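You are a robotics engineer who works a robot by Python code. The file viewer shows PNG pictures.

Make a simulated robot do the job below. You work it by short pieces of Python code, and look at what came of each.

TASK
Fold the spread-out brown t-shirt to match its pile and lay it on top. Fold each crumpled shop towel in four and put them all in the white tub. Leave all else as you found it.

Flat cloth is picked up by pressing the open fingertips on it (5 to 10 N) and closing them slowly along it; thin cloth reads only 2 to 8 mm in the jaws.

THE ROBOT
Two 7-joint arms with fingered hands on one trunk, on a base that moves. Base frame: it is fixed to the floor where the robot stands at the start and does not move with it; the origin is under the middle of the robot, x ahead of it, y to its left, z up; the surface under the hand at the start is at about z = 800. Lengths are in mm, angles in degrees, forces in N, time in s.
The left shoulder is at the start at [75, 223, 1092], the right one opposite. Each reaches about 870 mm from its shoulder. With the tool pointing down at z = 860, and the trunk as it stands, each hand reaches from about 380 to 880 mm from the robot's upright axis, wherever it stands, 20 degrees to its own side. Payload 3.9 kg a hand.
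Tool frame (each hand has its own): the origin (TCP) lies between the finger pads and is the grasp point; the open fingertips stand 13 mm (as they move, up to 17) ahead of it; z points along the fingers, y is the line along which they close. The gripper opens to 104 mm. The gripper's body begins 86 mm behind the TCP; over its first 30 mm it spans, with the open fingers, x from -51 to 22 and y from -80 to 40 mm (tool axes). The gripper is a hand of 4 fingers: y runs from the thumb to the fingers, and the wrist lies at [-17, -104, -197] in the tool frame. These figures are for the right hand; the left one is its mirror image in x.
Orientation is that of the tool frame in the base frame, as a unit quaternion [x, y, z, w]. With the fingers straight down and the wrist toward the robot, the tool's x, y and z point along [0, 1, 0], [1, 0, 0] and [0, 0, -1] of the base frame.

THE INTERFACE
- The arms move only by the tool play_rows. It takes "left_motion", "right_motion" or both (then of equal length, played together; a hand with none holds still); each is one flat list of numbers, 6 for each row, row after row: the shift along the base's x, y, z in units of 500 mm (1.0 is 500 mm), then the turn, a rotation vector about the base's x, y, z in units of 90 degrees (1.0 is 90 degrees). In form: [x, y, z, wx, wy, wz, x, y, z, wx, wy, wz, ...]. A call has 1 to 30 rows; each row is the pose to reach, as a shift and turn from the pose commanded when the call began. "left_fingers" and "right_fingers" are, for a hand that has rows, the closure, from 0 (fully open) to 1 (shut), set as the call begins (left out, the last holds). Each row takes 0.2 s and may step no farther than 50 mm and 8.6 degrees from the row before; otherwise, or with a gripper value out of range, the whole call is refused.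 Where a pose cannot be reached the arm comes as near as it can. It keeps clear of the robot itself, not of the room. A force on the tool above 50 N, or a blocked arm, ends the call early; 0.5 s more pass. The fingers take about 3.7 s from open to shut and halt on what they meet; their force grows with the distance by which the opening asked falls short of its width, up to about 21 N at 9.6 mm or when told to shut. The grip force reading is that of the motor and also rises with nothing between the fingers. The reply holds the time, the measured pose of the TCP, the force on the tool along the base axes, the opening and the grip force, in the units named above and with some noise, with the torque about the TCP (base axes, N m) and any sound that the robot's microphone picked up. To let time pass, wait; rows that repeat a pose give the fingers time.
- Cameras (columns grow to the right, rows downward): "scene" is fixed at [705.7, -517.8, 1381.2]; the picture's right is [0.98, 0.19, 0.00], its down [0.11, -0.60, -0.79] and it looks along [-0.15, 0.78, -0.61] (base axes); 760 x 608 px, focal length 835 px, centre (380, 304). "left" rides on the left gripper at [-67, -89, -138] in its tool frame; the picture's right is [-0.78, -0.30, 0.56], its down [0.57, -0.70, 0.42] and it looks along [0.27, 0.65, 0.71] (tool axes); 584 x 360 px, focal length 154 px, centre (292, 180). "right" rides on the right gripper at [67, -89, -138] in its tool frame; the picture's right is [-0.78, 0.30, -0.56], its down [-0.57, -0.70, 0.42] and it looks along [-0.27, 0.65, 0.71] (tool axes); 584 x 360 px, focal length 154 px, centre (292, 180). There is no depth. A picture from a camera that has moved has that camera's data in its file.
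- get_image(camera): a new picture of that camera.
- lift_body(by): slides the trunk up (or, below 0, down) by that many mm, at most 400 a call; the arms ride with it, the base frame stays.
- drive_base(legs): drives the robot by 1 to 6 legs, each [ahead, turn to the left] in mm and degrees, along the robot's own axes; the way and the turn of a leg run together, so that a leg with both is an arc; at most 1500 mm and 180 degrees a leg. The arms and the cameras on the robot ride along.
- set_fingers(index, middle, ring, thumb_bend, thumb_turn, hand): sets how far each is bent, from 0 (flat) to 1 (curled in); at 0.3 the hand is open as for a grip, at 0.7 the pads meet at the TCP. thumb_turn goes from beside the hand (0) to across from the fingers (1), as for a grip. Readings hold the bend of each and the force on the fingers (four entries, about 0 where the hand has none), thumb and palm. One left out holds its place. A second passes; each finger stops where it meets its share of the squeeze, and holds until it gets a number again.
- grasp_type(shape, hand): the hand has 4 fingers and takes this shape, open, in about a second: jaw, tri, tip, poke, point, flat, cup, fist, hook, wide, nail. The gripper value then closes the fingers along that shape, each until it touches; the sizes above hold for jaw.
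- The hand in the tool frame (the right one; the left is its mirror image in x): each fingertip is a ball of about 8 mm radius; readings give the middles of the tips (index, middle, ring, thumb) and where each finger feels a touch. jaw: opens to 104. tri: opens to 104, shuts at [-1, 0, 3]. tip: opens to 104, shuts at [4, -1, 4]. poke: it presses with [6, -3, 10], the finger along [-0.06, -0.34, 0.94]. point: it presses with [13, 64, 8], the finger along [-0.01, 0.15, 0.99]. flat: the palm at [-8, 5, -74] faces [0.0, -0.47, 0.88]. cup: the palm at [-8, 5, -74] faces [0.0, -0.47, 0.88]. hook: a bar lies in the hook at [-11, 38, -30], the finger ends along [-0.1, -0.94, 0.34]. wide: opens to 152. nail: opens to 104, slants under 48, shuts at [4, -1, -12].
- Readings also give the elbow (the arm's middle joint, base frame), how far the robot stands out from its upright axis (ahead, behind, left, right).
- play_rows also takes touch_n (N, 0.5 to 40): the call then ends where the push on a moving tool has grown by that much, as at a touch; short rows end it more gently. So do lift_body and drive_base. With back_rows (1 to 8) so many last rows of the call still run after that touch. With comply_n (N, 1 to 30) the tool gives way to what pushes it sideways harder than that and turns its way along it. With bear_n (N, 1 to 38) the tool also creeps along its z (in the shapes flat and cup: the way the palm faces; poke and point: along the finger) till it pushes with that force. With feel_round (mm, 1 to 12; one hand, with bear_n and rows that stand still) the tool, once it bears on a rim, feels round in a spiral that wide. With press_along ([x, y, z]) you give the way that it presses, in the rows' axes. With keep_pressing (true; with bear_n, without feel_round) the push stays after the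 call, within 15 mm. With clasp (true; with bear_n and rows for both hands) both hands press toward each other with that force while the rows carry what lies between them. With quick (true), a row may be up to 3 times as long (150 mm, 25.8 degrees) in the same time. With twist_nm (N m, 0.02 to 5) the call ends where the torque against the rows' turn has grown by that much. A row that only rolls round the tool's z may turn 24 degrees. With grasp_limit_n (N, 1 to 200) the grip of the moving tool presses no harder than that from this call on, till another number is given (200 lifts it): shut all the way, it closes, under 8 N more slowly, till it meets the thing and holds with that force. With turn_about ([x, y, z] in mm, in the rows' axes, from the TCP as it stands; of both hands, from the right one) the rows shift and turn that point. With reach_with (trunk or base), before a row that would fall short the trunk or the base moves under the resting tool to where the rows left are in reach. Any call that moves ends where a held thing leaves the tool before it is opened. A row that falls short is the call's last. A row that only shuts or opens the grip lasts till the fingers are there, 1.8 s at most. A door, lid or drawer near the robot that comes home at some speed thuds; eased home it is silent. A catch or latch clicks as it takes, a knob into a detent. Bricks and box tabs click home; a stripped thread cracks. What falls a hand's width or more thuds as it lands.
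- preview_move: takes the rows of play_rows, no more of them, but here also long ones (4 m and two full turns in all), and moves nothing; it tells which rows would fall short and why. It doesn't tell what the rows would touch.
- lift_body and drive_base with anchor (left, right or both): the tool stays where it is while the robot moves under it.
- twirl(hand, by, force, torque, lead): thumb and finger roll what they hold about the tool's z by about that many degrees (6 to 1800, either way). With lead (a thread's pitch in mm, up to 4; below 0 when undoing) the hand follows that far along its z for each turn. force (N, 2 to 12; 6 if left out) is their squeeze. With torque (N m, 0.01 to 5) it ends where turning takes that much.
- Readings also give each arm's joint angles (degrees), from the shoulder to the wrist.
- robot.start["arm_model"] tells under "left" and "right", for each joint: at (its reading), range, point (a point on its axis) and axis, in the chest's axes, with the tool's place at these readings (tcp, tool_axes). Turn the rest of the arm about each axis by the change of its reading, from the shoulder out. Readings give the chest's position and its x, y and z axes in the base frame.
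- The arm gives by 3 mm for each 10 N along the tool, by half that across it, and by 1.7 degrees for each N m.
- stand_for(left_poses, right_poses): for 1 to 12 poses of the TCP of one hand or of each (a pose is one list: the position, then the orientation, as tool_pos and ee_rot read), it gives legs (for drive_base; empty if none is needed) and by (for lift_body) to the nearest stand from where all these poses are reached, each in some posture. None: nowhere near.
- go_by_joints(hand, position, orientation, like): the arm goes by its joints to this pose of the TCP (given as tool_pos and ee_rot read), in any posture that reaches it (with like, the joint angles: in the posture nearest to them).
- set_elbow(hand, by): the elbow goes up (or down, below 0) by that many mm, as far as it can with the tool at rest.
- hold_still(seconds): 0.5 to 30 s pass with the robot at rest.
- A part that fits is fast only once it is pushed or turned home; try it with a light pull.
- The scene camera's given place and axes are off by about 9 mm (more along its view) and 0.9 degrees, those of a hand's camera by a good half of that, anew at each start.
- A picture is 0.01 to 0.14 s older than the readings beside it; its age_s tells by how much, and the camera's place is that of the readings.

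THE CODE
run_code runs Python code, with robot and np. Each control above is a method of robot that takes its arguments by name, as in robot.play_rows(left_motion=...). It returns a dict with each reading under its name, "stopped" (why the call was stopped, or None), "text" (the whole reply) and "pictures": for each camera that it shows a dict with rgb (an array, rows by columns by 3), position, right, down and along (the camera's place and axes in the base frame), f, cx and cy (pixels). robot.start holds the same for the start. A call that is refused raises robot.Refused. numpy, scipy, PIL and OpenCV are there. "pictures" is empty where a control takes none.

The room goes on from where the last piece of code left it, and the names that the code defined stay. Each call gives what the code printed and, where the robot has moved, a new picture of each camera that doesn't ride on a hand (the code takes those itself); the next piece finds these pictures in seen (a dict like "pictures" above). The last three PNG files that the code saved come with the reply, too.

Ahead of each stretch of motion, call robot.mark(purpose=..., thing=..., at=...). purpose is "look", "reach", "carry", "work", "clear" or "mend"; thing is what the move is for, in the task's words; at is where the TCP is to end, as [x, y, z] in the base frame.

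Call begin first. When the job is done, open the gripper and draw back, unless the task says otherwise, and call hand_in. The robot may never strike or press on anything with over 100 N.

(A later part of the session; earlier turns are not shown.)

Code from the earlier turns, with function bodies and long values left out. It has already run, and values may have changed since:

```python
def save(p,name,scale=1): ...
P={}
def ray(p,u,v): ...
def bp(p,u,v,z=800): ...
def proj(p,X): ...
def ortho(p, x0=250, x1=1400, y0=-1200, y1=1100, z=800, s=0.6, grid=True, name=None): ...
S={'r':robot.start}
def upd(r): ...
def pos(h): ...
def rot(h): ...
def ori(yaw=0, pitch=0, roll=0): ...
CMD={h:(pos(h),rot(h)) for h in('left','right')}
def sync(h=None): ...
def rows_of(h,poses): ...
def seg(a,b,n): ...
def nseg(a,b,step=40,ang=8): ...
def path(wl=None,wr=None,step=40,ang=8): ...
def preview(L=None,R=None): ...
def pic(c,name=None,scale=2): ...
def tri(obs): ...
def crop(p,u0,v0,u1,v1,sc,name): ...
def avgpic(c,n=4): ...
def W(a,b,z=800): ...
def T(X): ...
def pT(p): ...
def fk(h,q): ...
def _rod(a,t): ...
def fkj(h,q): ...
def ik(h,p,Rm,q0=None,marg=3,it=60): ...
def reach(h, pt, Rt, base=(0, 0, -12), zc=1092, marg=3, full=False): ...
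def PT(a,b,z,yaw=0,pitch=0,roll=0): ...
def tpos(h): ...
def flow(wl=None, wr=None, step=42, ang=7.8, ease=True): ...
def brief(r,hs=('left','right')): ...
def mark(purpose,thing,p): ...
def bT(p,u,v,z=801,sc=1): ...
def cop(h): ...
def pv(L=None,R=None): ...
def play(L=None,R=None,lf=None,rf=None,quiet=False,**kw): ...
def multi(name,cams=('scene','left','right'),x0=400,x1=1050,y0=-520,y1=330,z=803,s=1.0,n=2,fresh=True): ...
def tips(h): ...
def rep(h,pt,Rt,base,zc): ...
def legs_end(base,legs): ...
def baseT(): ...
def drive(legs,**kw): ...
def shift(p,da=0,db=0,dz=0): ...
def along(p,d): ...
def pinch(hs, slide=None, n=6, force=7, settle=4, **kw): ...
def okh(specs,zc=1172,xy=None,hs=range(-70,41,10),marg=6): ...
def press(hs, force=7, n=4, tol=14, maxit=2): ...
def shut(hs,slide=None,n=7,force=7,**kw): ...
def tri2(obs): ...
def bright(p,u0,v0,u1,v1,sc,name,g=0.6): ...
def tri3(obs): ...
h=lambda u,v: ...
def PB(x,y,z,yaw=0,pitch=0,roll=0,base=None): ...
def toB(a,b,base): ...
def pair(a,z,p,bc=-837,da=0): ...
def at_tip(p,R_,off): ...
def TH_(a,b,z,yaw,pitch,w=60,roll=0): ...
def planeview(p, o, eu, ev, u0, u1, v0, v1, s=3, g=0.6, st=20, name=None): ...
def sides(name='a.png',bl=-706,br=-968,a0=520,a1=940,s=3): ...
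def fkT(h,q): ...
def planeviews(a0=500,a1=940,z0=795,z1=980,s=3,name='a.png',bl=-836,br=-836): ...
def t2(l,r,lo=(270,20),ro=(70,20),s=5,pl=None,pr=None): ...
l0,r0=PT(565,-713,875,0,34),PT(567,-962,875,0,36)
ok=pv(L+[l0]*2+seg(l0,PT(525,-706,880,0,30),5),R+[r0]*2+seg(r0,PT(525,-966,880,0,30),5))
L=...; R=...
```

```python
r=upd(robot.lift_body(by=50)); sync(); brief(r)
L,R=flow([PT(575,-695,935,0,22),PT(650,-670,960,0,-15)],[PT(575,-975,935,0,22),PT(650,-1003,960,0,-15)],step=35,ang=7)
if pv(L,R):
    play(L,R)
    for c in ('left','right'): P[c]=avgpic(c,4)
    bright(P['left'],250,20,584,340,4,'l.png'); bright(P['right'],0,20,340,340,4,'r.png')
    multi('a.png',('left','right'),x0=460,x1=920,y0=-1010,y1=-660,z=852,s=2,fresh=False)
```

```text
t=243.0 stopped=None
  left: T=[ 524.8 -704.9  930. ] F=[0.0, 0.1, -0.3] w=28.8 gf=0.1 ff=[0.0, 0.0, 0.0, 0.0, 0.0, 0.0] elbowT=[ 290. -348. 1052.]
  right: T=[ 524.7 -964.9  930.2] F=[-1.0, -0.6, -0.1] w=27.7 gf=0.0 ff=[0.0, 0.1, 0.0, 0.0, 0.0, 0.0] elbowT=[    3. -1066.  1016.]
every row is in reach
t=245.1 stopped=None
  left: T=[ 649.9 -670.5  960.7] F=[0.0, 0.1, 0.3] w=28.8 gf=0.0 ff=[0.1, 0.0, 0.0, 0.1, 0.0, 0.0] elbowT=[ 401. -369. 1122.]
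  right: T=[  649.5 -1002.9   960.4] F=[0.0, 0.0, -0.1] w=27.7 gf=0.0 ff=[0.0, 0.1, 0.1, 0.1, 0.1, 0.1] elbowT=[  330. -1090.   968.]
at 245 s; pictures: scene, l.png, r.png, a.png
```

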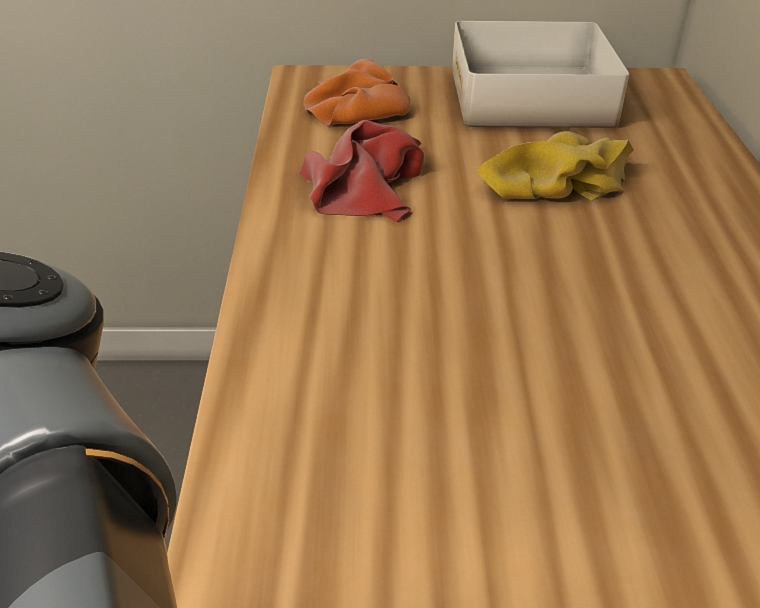

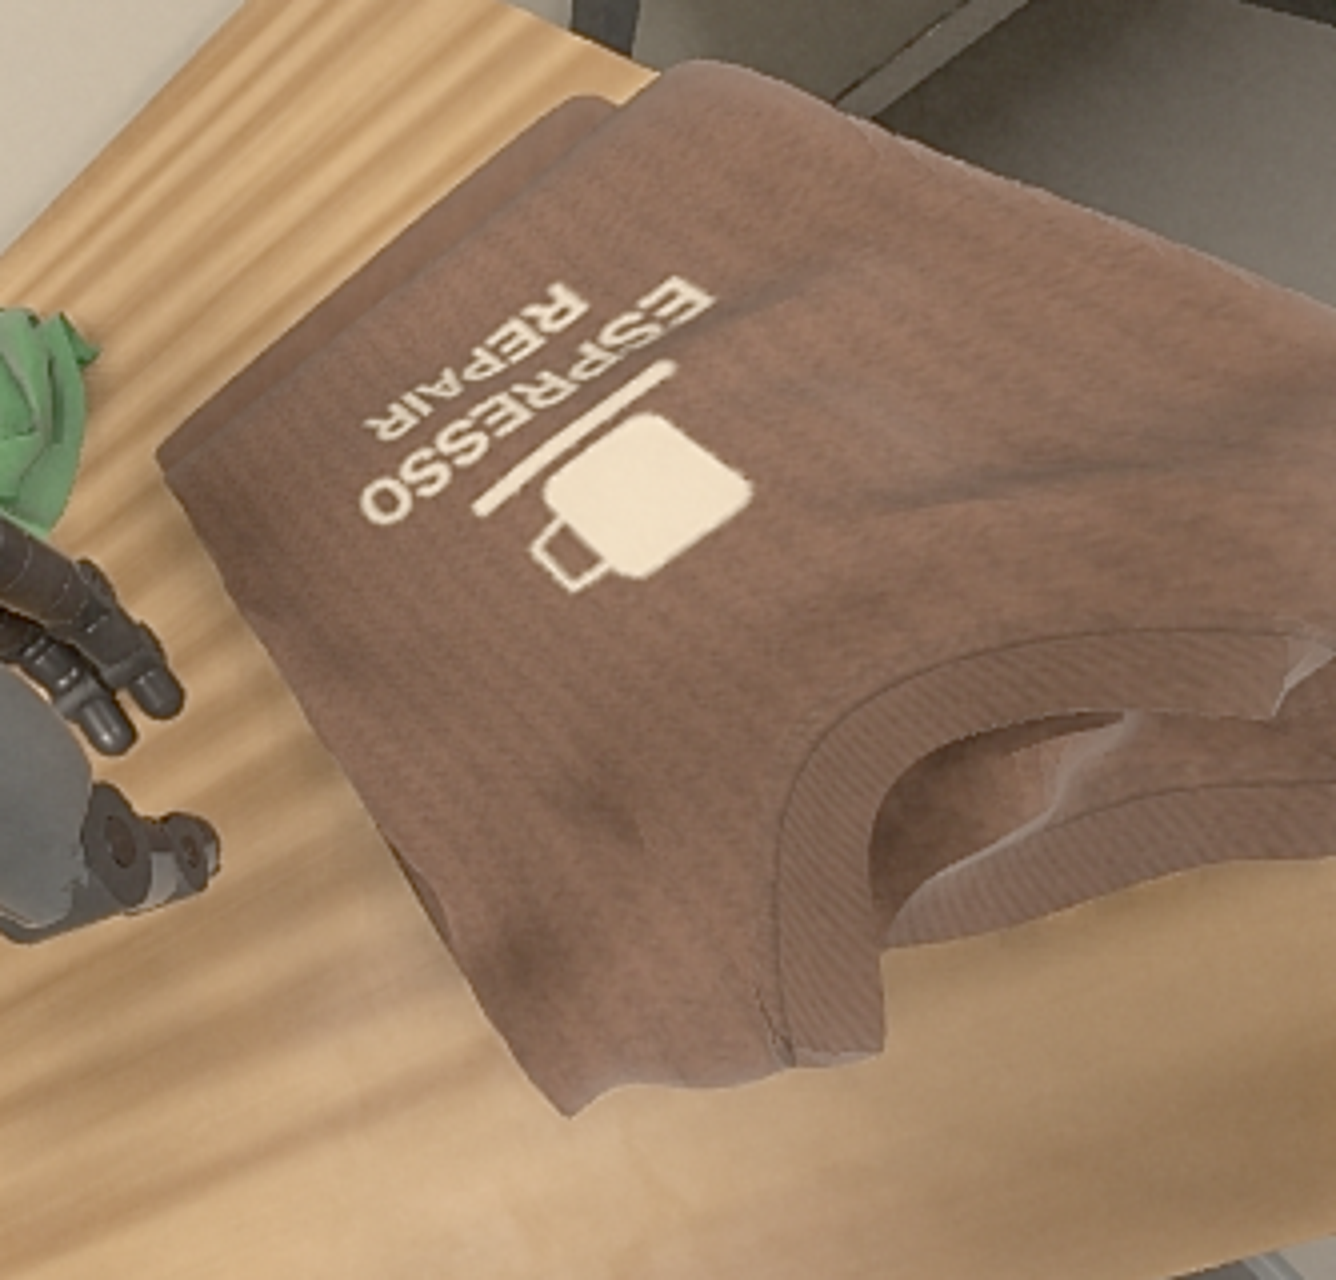

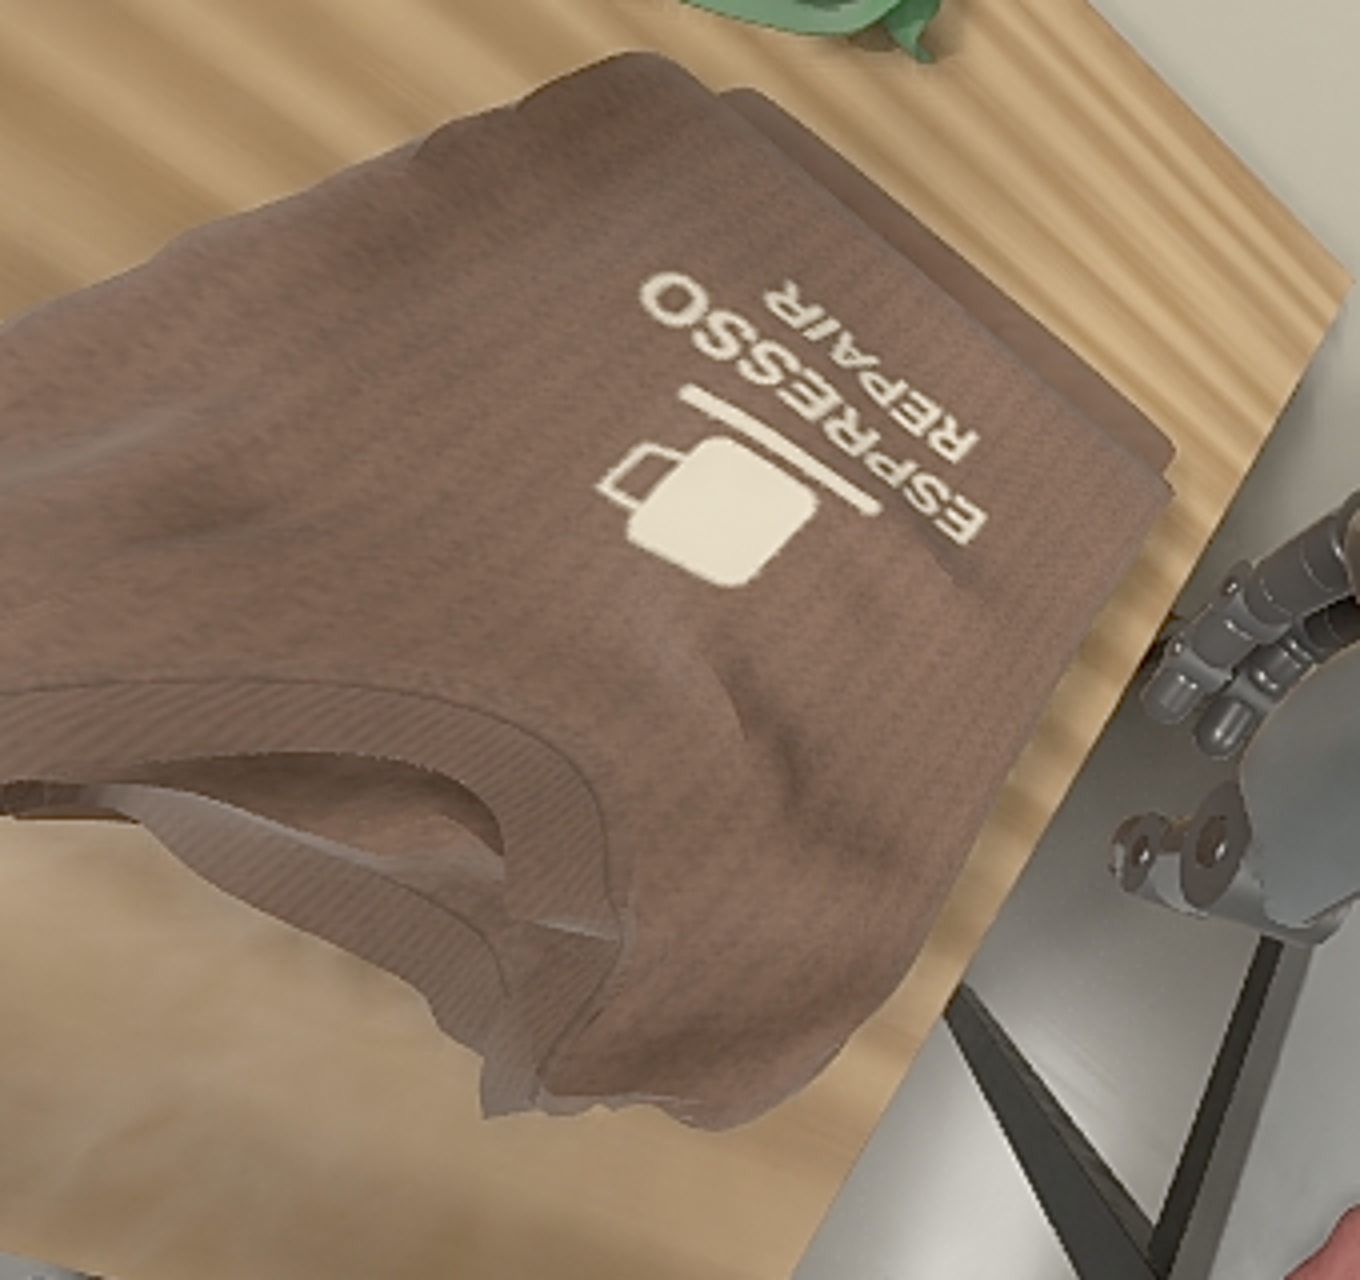

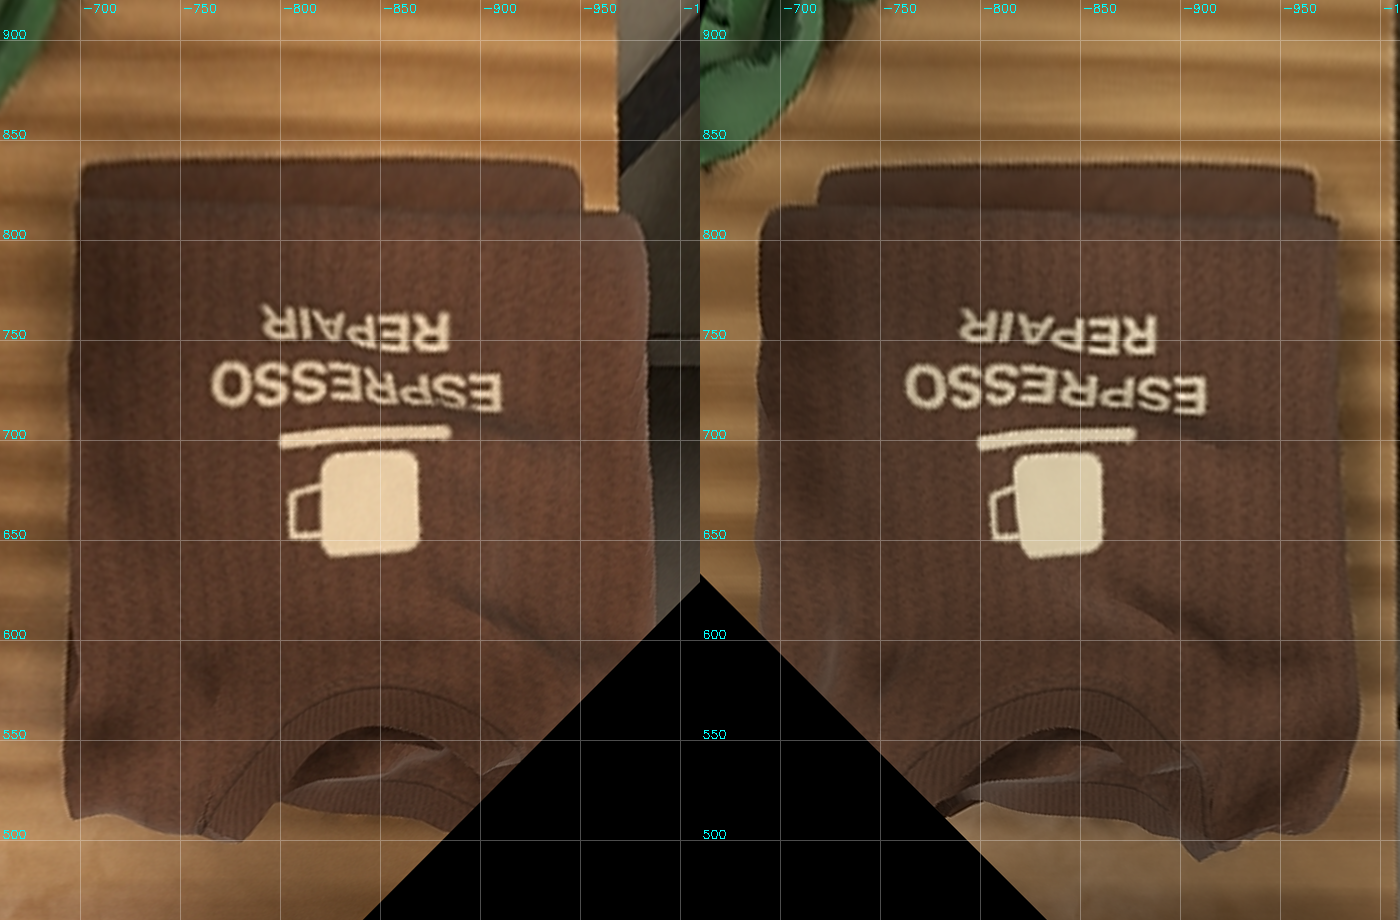

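```python
Pshirt={c:P[c] for c in ('left','right')}
mark('reach','green shop towel',PT(790,-510,930,0,-5))
L,R=flow([PT(790,-510,930,0,-5)],[PT(720,-900,1000,0,0)],step=40,ang=7)
if pv(L,R):
    r=play(L,R,lf=0.6,rf=0.5)
    for c in ('left','right'): P[c]=avgpic(c,4)
    bright(P['left'],250,20,500,260,4,'l.png'); bright(P['right'],100,0,340,150,5,'r.png')
    multi('a.png',('left','right'),x0=780,x1=1160,y0=-760,y1=-420,z=803,s=2,fresh=False)
    print(r['text'])
```

```text
every row is in reach
t=247.0 stopped=None
  left: T=[ 790.1 -510.5  930.3] F=[0.1, -0.2, -0.1] w=38.8 gf=0.1 ff=[0.0, 0.0, 0.1, 0.0, 0.1, 0.0] elbowT=[ 382. -347. 1136.]
  right: T=[ 720.  -899.7 1000.5] F=[-0.9, -0.2, 0.0] w=51.0 gf=0.0 ff=[0.1, 0.0, 0.0, 0.1, 0.0, 0.0] elbowT=[  378. -1051.   984.]
clock: 247.0
left_tool_pos: [879.0, -335.1, 930.3]
left_ee_rot: [0.632, 0.774, -0.033, -0.025]
left_ft_force: [0.1, -0.2, -0.1]
left_wrist_torque: [0.02, 0.01, 0.0]
left_gripper_width: 38.8
left_grip_force: 0.1
left_shape: jaw
left_bend: [0.54, 0.54, 0.54, 0.55, 1.0]
left_finger forces: [0.0, 0.0, 0.1, 0.0, 0.1, 0.0]
left_fingertips: [[-8.5, 27.9, 3.7], [11.3, 28.3, 5.0], [32.3, 28.5, 0.3], [-0.8, -29.7, 2.9]]
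left_joint angles: [40.7, 61.9, -46.0, 98.1, 50.1, -62.8, 43.8]
left_elbow: [446.0, -260.0, 1136.0]
right_tool_pos: [891.3, -730.3, 1000.5]
right_ee_rot: [0.629, 0.778, -0.003, -0.002]
right_ft_force: [-0.9, -0.2, 0.0]
right_wrist_torque: [0.03, -0.1, 0.01]
right_gripper_width: 51.0
right_grip_force: 0.0
right_shape: jaw
right_bend: [0.5, 0.5, 0.5, 0.5, 1.0]
right_finger forces: [0.1, 0.0, 0.0, 0.1, 0.0, 0.0]
right_fingertips: [[9.8, 33.1, 4.6], [-11.0, 34.2, 3.7], [-31.3, 34.0, -0.2], [-0.8, -35.2, 2.5]]
right_joint angles: [28.1, 12.2, -23.6, 112.2, 4.4, -99.9, 33.4]
right_elbow: [588.0, -949.9, 984.0]
left joints allow a turn about the tool's z of: [100.0, -130.0]
right joints allow a turn about the tool's z of: [50.0, -230.0]
trunk travel left (down, up): [-676.0, 264.0]
robot x, y, heading: [300.6, -746.9, 12.2]
stands out: [720.0, 240.0, 520.0, 320.0]
chest position: [301.1, -747.0, 1222.4]
chest axes: [[0.9784, 0.2068, -0.0001], [-0.2068, 0.9784, 0.0001], [0.0001, -0.0001, 1.0]]
at 247 s; pictures: scene, l.png, r.png, a.png
```

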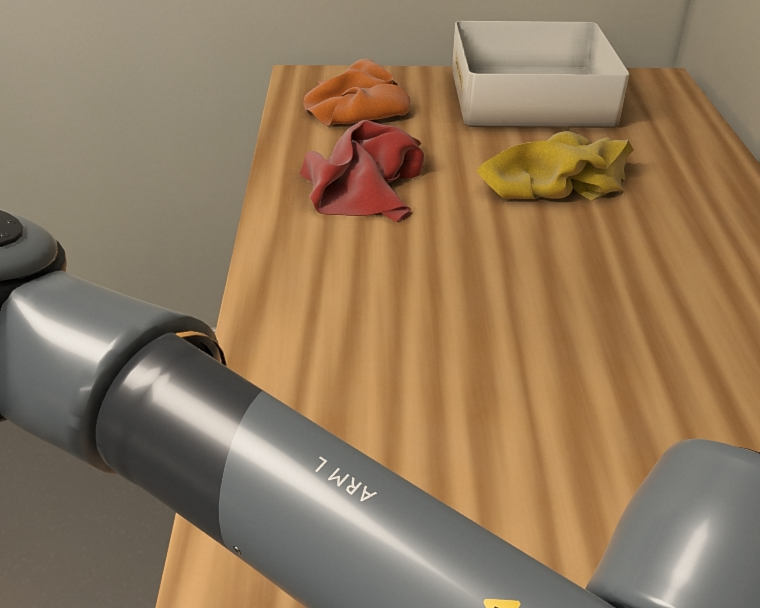

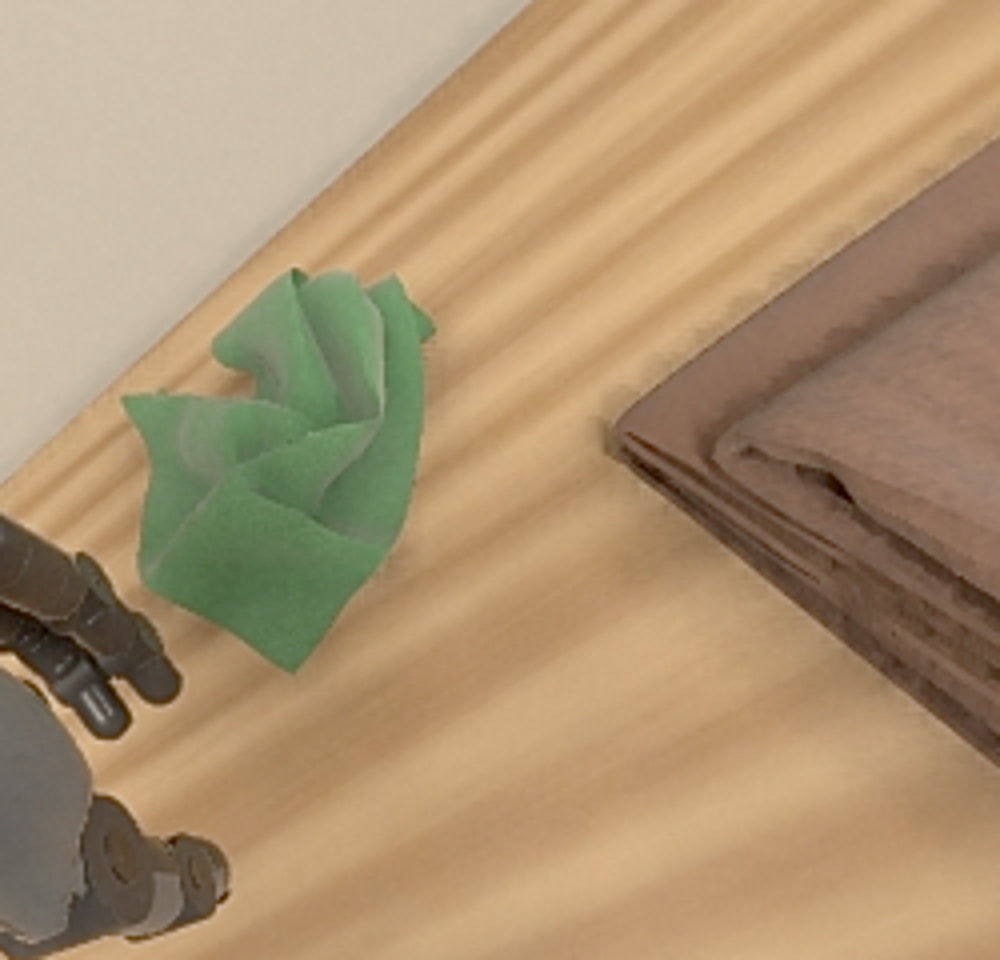

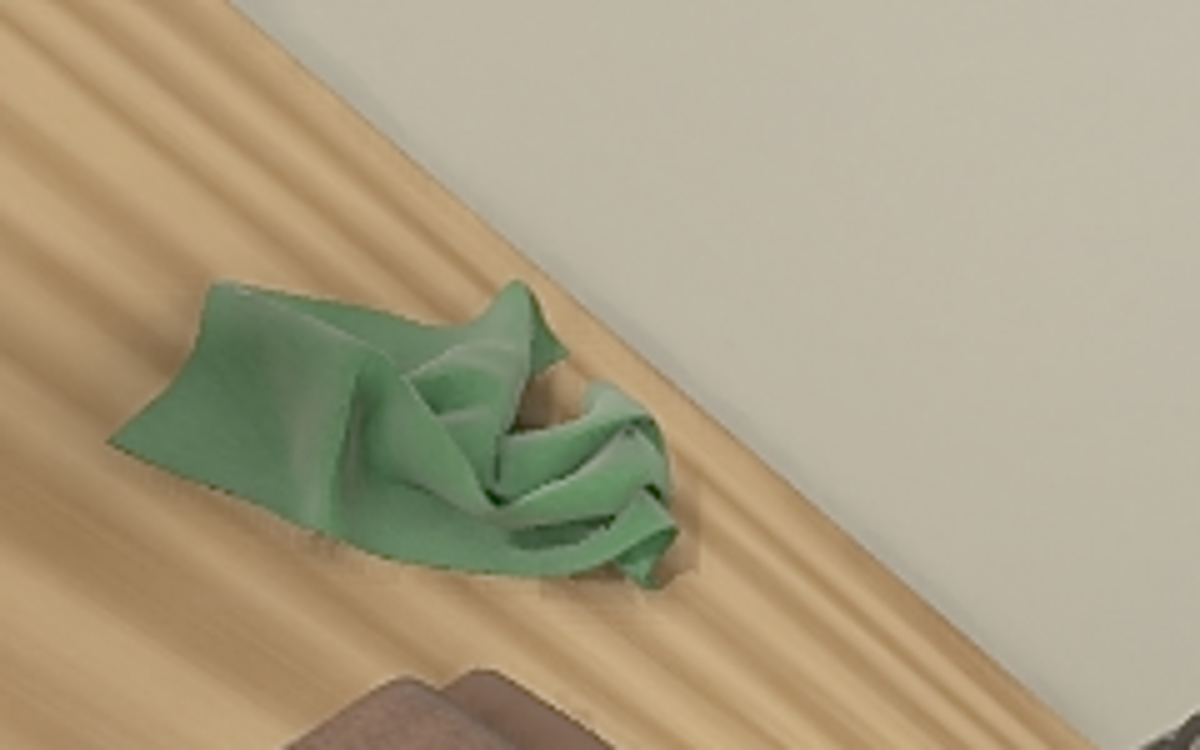

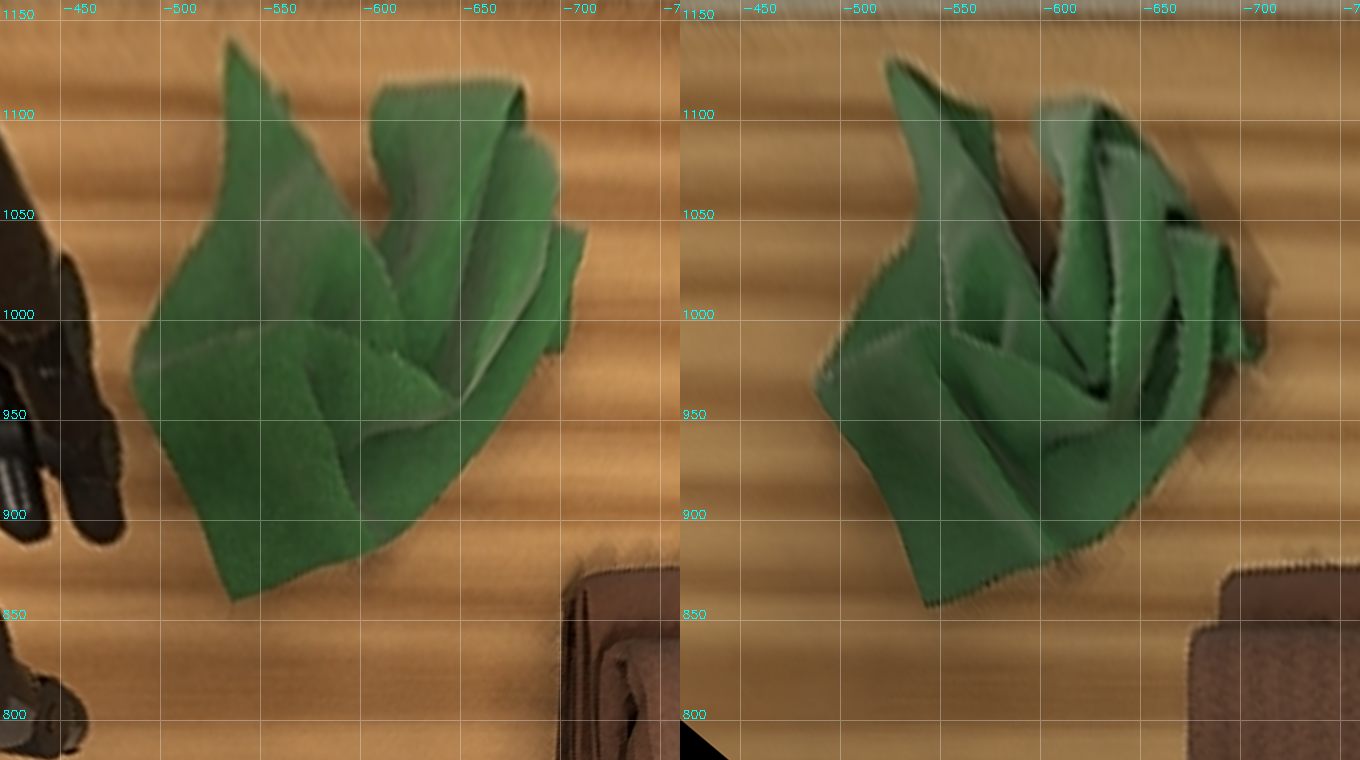

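```python
def cornerpose(c,yaw,w=34,inside=8,z=812,pitch=-1,thumb_out=True):
    # thumb (or fingers) at the corner tip, closing line along the bisector (yaw = hand's yaw)
    d=np.array([np.cos(np.radians(yaw)),np.sin(np.radians(yaw))])*(1 if thumb_out else -1)
    p=np.array(c[:2],float)+d*(inside+w/2+8)
    return PT(p[0],p[1],z,yaw,pitch)
pa=cornerpose((859,-538),-20,w=34,inside=9,z=817)
mark('reach','green shop towel corner',pa)
L,R=flow([shift(pa,-10,4,35),pa],None,step=35,ang=7)
if pv(L,None):
    play(L,None,lf=0.67)
    press(['left'],7)
    P['left']=avgpic('left',3); bright(P['left'],230,90,430,290,5,'l.png'); print(tips('left'))
```

```text
every row is in reach
t=248.7 stopped=None
  left: T=[ 891.  -550.1  817.4] F=[-0.1, 0.0, -0.4] w=33.7 gf=0.0 ff=[0.1, 0.0, 0.0, 0.1, 0.0, 0.0] elbowT=[ 461. -462. 1101.]
t=250.2 stopped=None
  left: T=[ 891.7 -549.9  809.6] F=[0.1, 0.2, 7.1] w=34.5 gf=0.0 ff=[0.0, 0.0, 0.1, 0.0, 0.1, 0.0] elbowT=[ 463. -469. 1099.]
{'left': array([ 2., 11.])}
[[ 912. -567.  806.]
 [ 919. -548.  806.]
 [ 926. -528.  808.]
 [ 866. -541.  807.]]
at 250 s; pictures: scene, l.png
```

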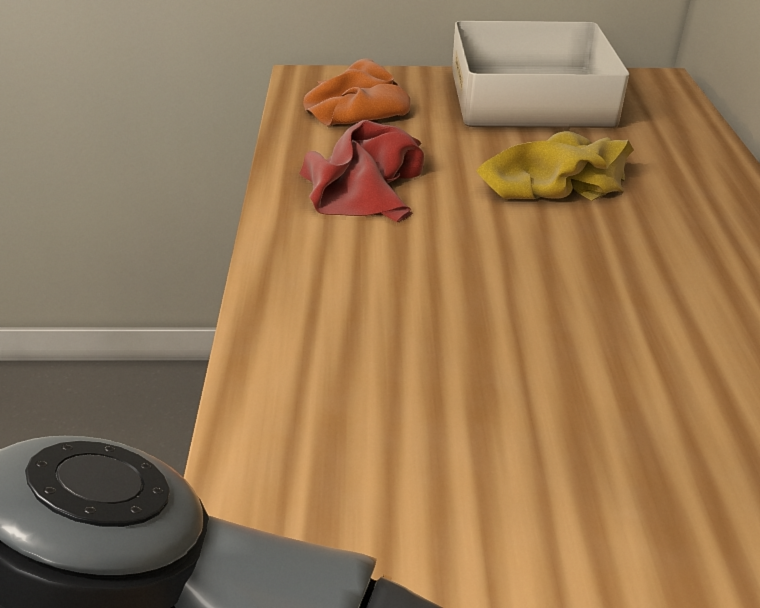

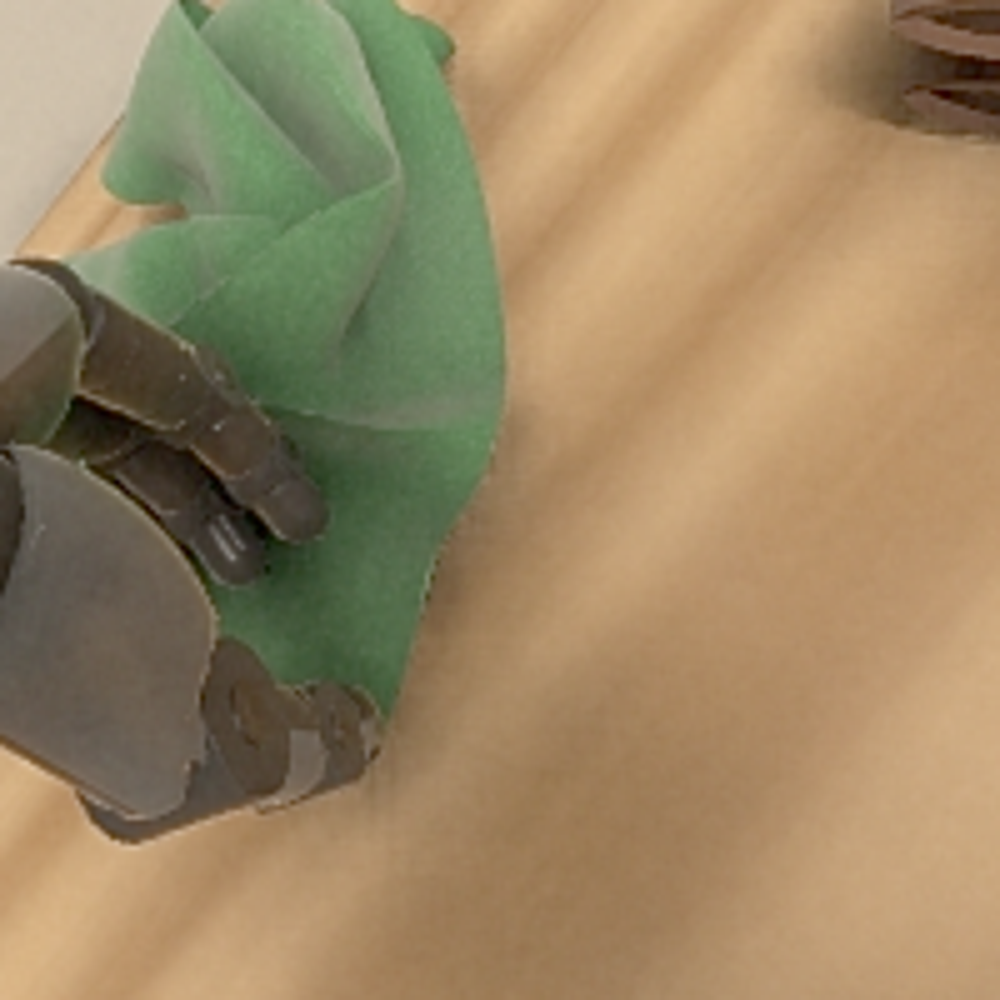

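```python
shut(['left'],n=6)
mark('carry','green shop towel',PT(850,-520,900,-10,5))
L,R=flow([PT(885,-548,840,-20,0),PT(850,-520,900,-10,5)],None,step=30)
if pv(L,None): play(L,None)
for c in ('left','right'): P[c]=avgpic(c,2)
bright(P['left'],230,70,480,300,4,'l.png'); bright(P['right'],60,0,340,180,4,'r.png')
```

```text
t=252.3 stopped=None
  left: T=[ 891.3 -550.   810.5] F=[-11.2, 14.5, 15.0] w=0.0 gf=20.9 ff=[0.0, 0.0, 0.0, 0.0, 0.0, 0.0] elbowT=[ 463. -469. 1099.]
{'left': array([2., 1.])}
every row is in reach
t=254.0 stopped=None
  left: T=[ 849.2 -520.1  901.4] F=[0.0, -0.2, 0.1] w=0.0 gf=21.0 ff=[0.0, 0.0, 0.0, 0.0, 0.0, 0.0] elbowT=[ 399. -374. 1106.]
at 254 s; pictures: scene, l.png, r.png
```

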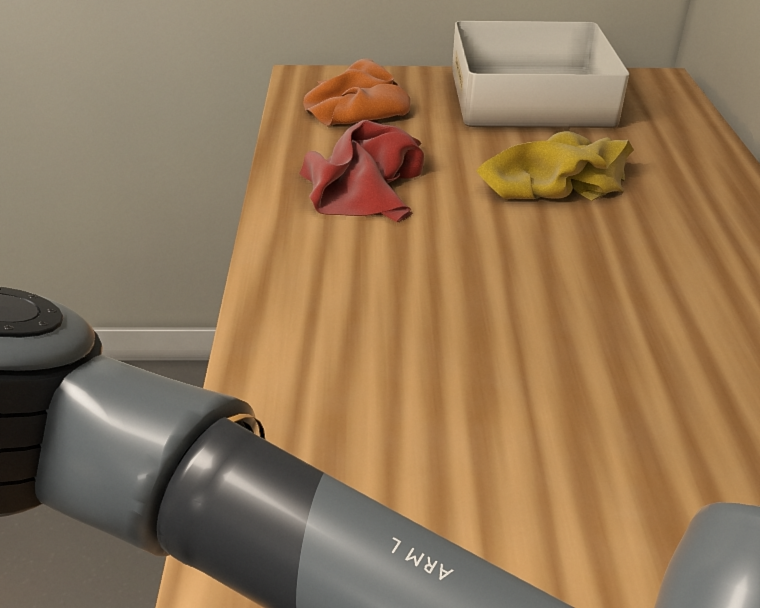

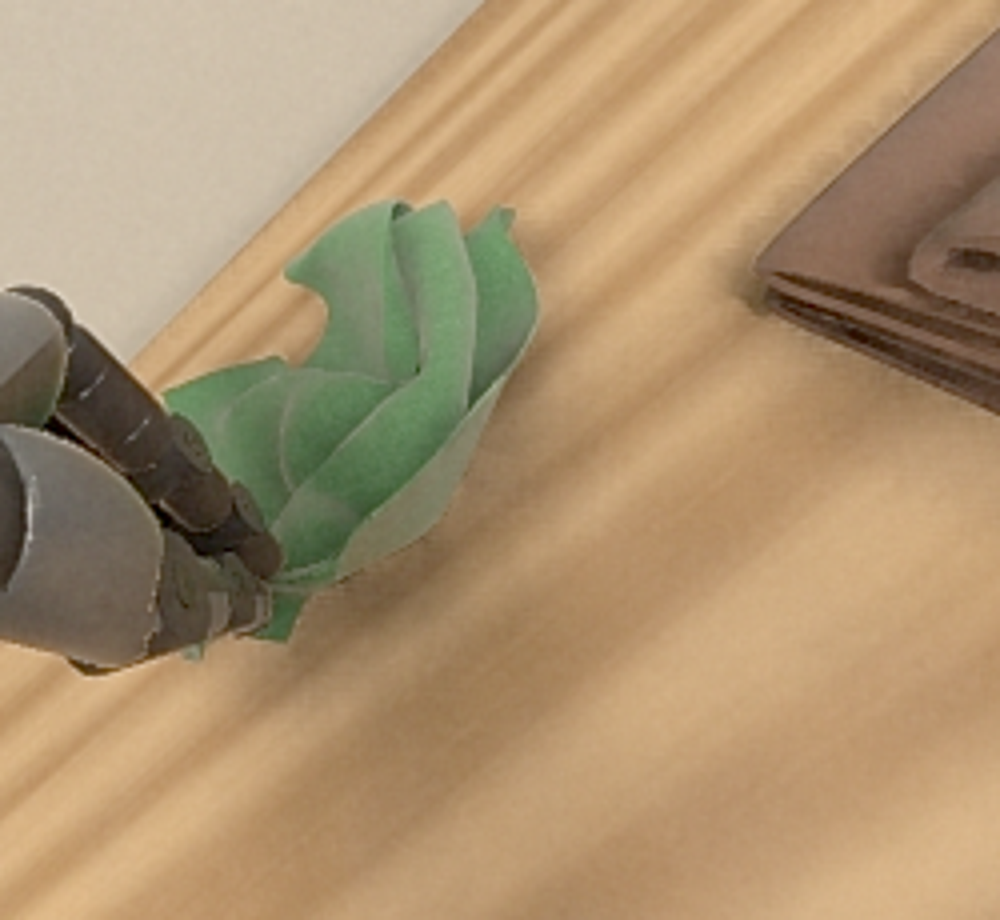

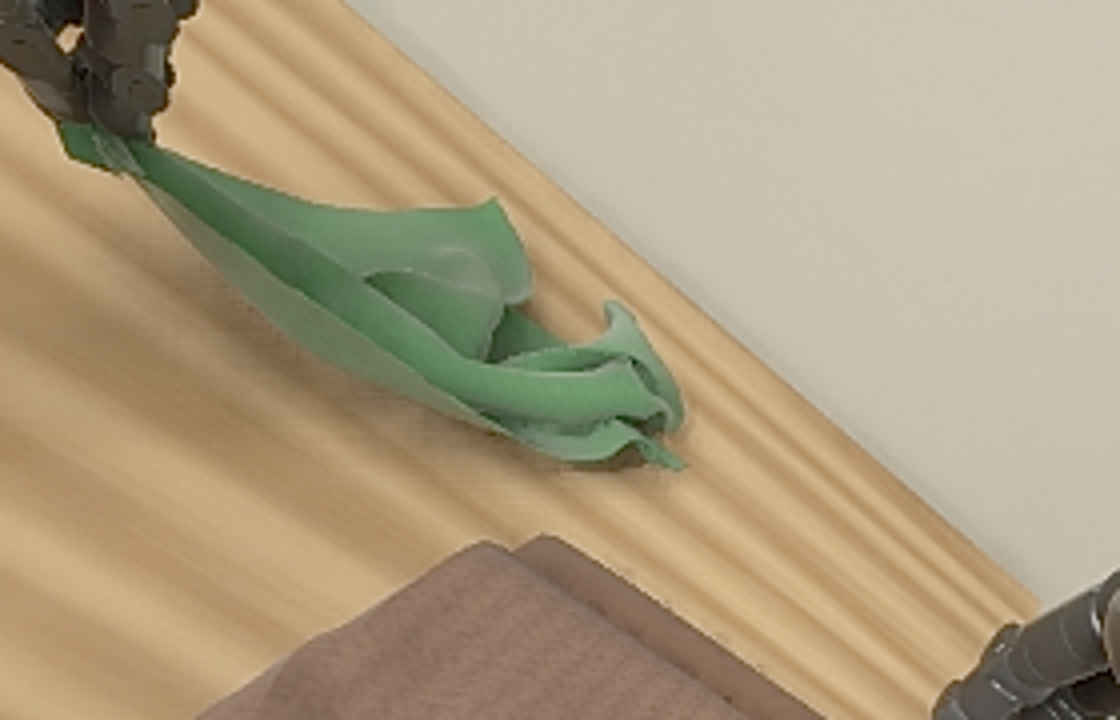

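```python
print(S['r']['clock'], tpos('left'), tpos('right'))
mark('carry','green shop towel',PT(750,-450,1320,0,50))
L,R=flow([PT(830,-480,1080,-5,22),PT(750,-450,1320,0,50)],[PT(700,-900,1020,0,15),PT(670,-900,1050,0,35)],step=42)
if pv(L,R): play(L,R)
for c in ('left','right'): P[c]=avgpic(c,2)
save(P['left'],'l.png',2); save(P['right'],'r.png',2)
```

```text
254.0 [ 849.2 -520.1  901.4] [ 720.  -900.  1000.5]
every row is in reach
t=257.3 stopped=None
  left: T=[ 748.6 -450.  1320. ] F=[0.1, 0.2, -0.4] w=0.0 gf=21.0 ff=[0.0, 0.0, 0.0, 0.1, 0.1, 0.0] elbowT=[ 263. -285. 1197.]
  right: T=[ 669.8 -899.7 1050.1] F=[-1.4, -0.4, 0.0] w=51.0 gf=0.0 ff=[0.1, 0.0, 0.0, 0.1, 0.0, 0.0] elbowT=[  261. -1103.   952.]
at 258 s; pictures: scene, l.png, r.png
```

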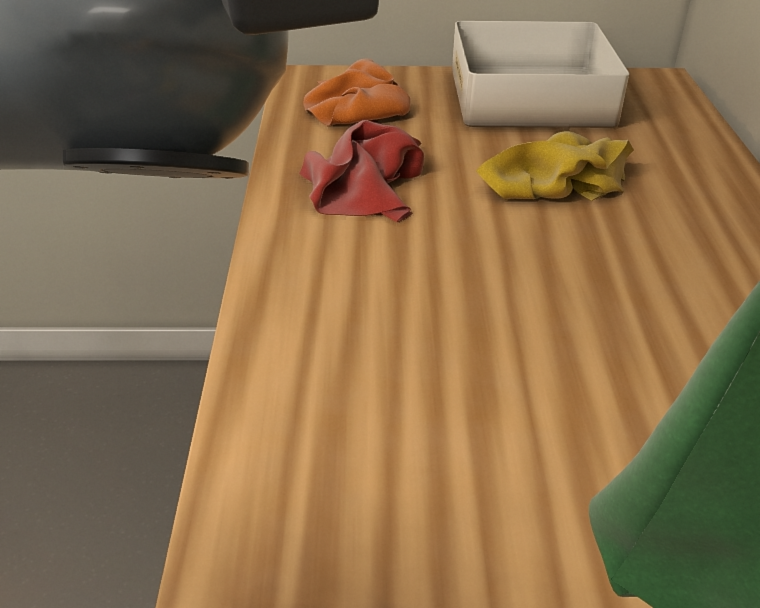

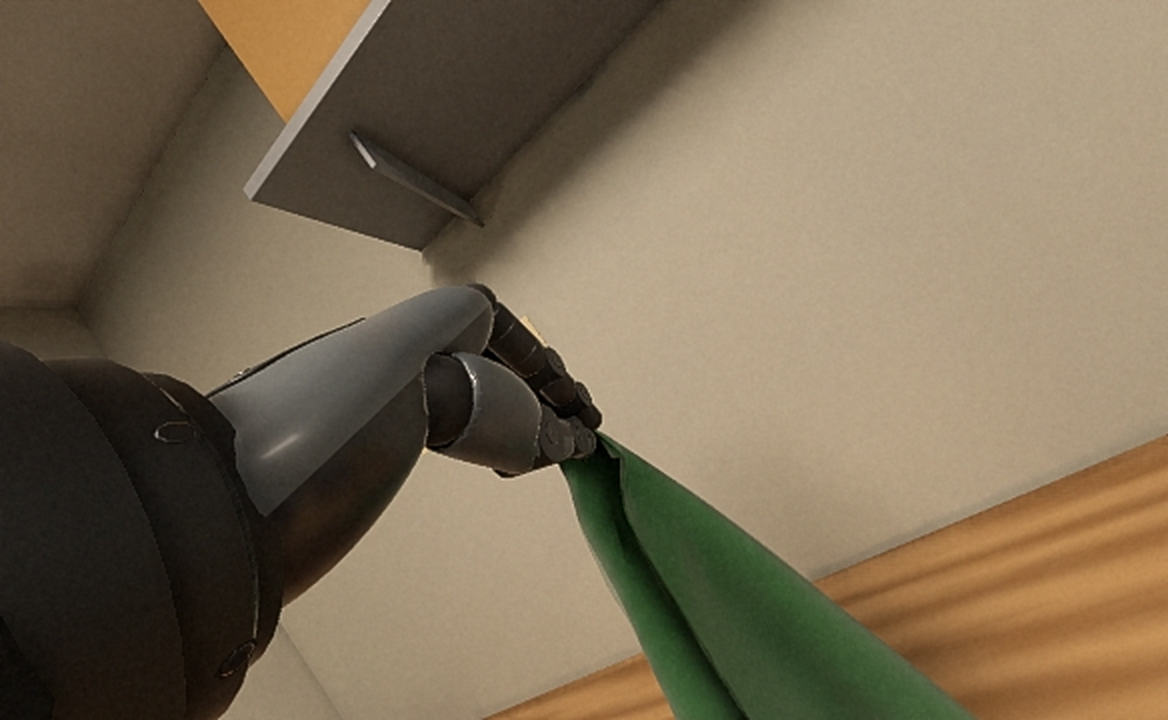

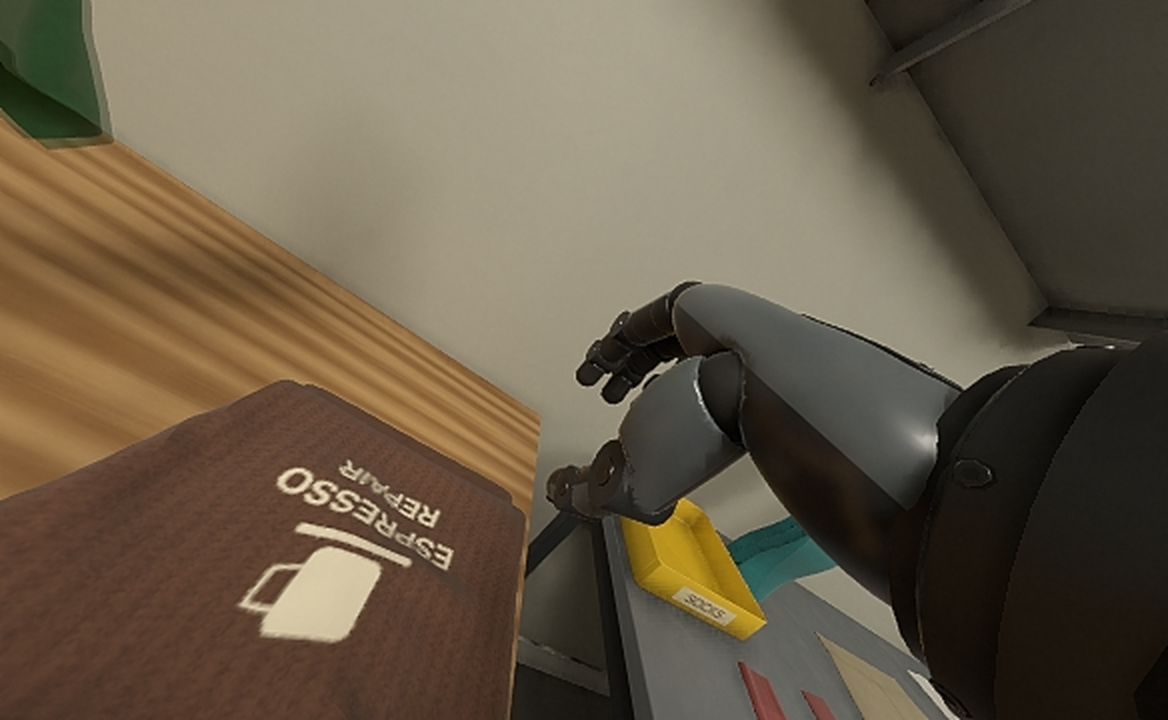

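```python
def onplane(p,u,v,axis,val,sc=1):
    d=ray(p,(u+.5)/sc-.5,(v+.5)/sc-.5); o=T(np.array(p['position'])); dT=T(np.array(p['position'])+d)-o
    return np.round(o+dT*(val-o[axis])/dT[axis])
print('bottom',onplane(P['right'],55,148,1,-455,2),onplane(P['right'],110,142,1,-455,2))
sh=onplane(P['left'],422,250,0,1155,2); print('shelf wall corner',sh, 'front',onplane(P['left'],252,200,2,sh[2],2))
legs=[[0,88],[1050,0]]
print(legs_end(baseT(),legs+[[0,-88]]))
mark('carry','green shop towel',PT(730,200,1320,0,50))
drive(legs)
for c in ('left','right'): P[c]=pic(c)
save(P['left'],'l.png',1); save(P['right'],'r.png',2)
```

```text
bottom [ 854. -455.  910.] [ 884. -455.  927.]
shelf wall corner [1155. -219. 1751.] front [ 877. -218. 1751.]
(172, 256, 0.20000000000000284)
t=266.9 stopped=None
  left: T=[-102.7  867.6 1320.3] F=[0.0, 0.0, -0.7] w=0.0 gf=21.1 ff=[0.0, 0.0, 0.0, 0.1, 0.0, 0.0] elbowT=[-294.  391. 1197.]
  right: T=[ 342.7  762.3 1049.5] F=[0.3, -1.3, 0.2] w=51.0 gf=0.1 ff=[0.1, 0.2, 0.1, 0.1, 0.0, 0.0] elbowT=[521. 342. 952.]
base [204.9 235.3  86.7]
at 267 s; pictures: scene, l.png, r.png
```

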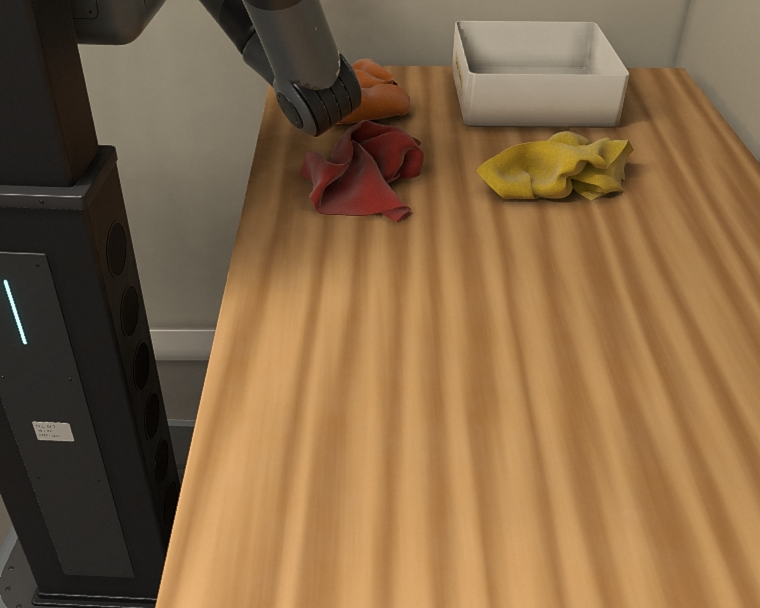

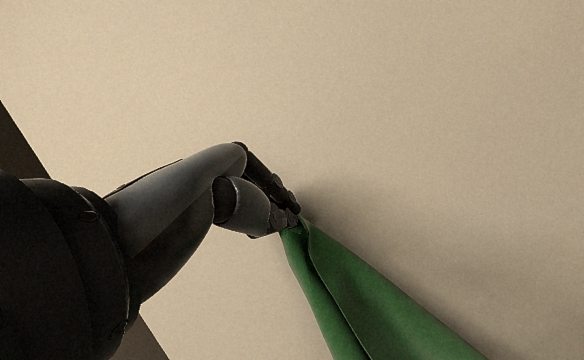

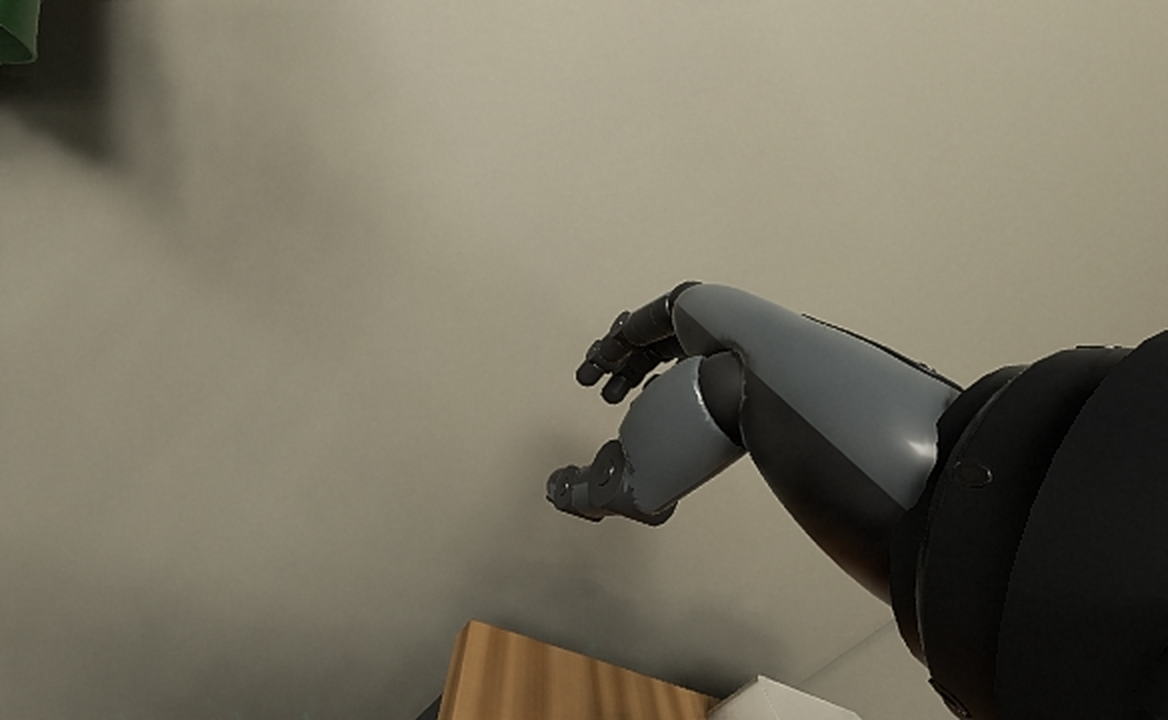

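```python
ps=seen['scene']
print('wall foot',bT(ps,205,358,0),bT(ps,180,358,0))
mark('carry','green shop towel',PT(740,200,1330,0,50))
L,R=flow([PB(560,200,1328,0,50),PB(545,10,1335,0,50)],[PB(520,-240,1065,0,35),PB(520,-340,1080,0,35)],step=42)
if pv(L,R):
    play(L,R)
    for c in ('left','right'): P[c]=pic(c)
    save(P['right'],'r.png',2)
```

```text
wall foot [181.  918.3   0. ] [118.7 919.7   0. ]
every row is in reach
t=270.2 stopped=None
  left: T=[ 226.4  777.9 1335.8] F=[-0.2, 0.2, -0.6] w=0.0 gf=21.5 ff=[0.1, 0.0, 0.0, 0.1, 0.1, 0.0] elbowT=[-125.  606. 1254.]
  right: T=[ 574.1  733.2 1080.6] F=[0.4, -1.0, 0.0] w=51.0 gf=0.1 ff=[0.0, 0.1, 0.0, 0.0, 0.0, 0.1] elbowT=[ 647.  221. 1043.]
at 271 s; pictures: scene, r.png
```

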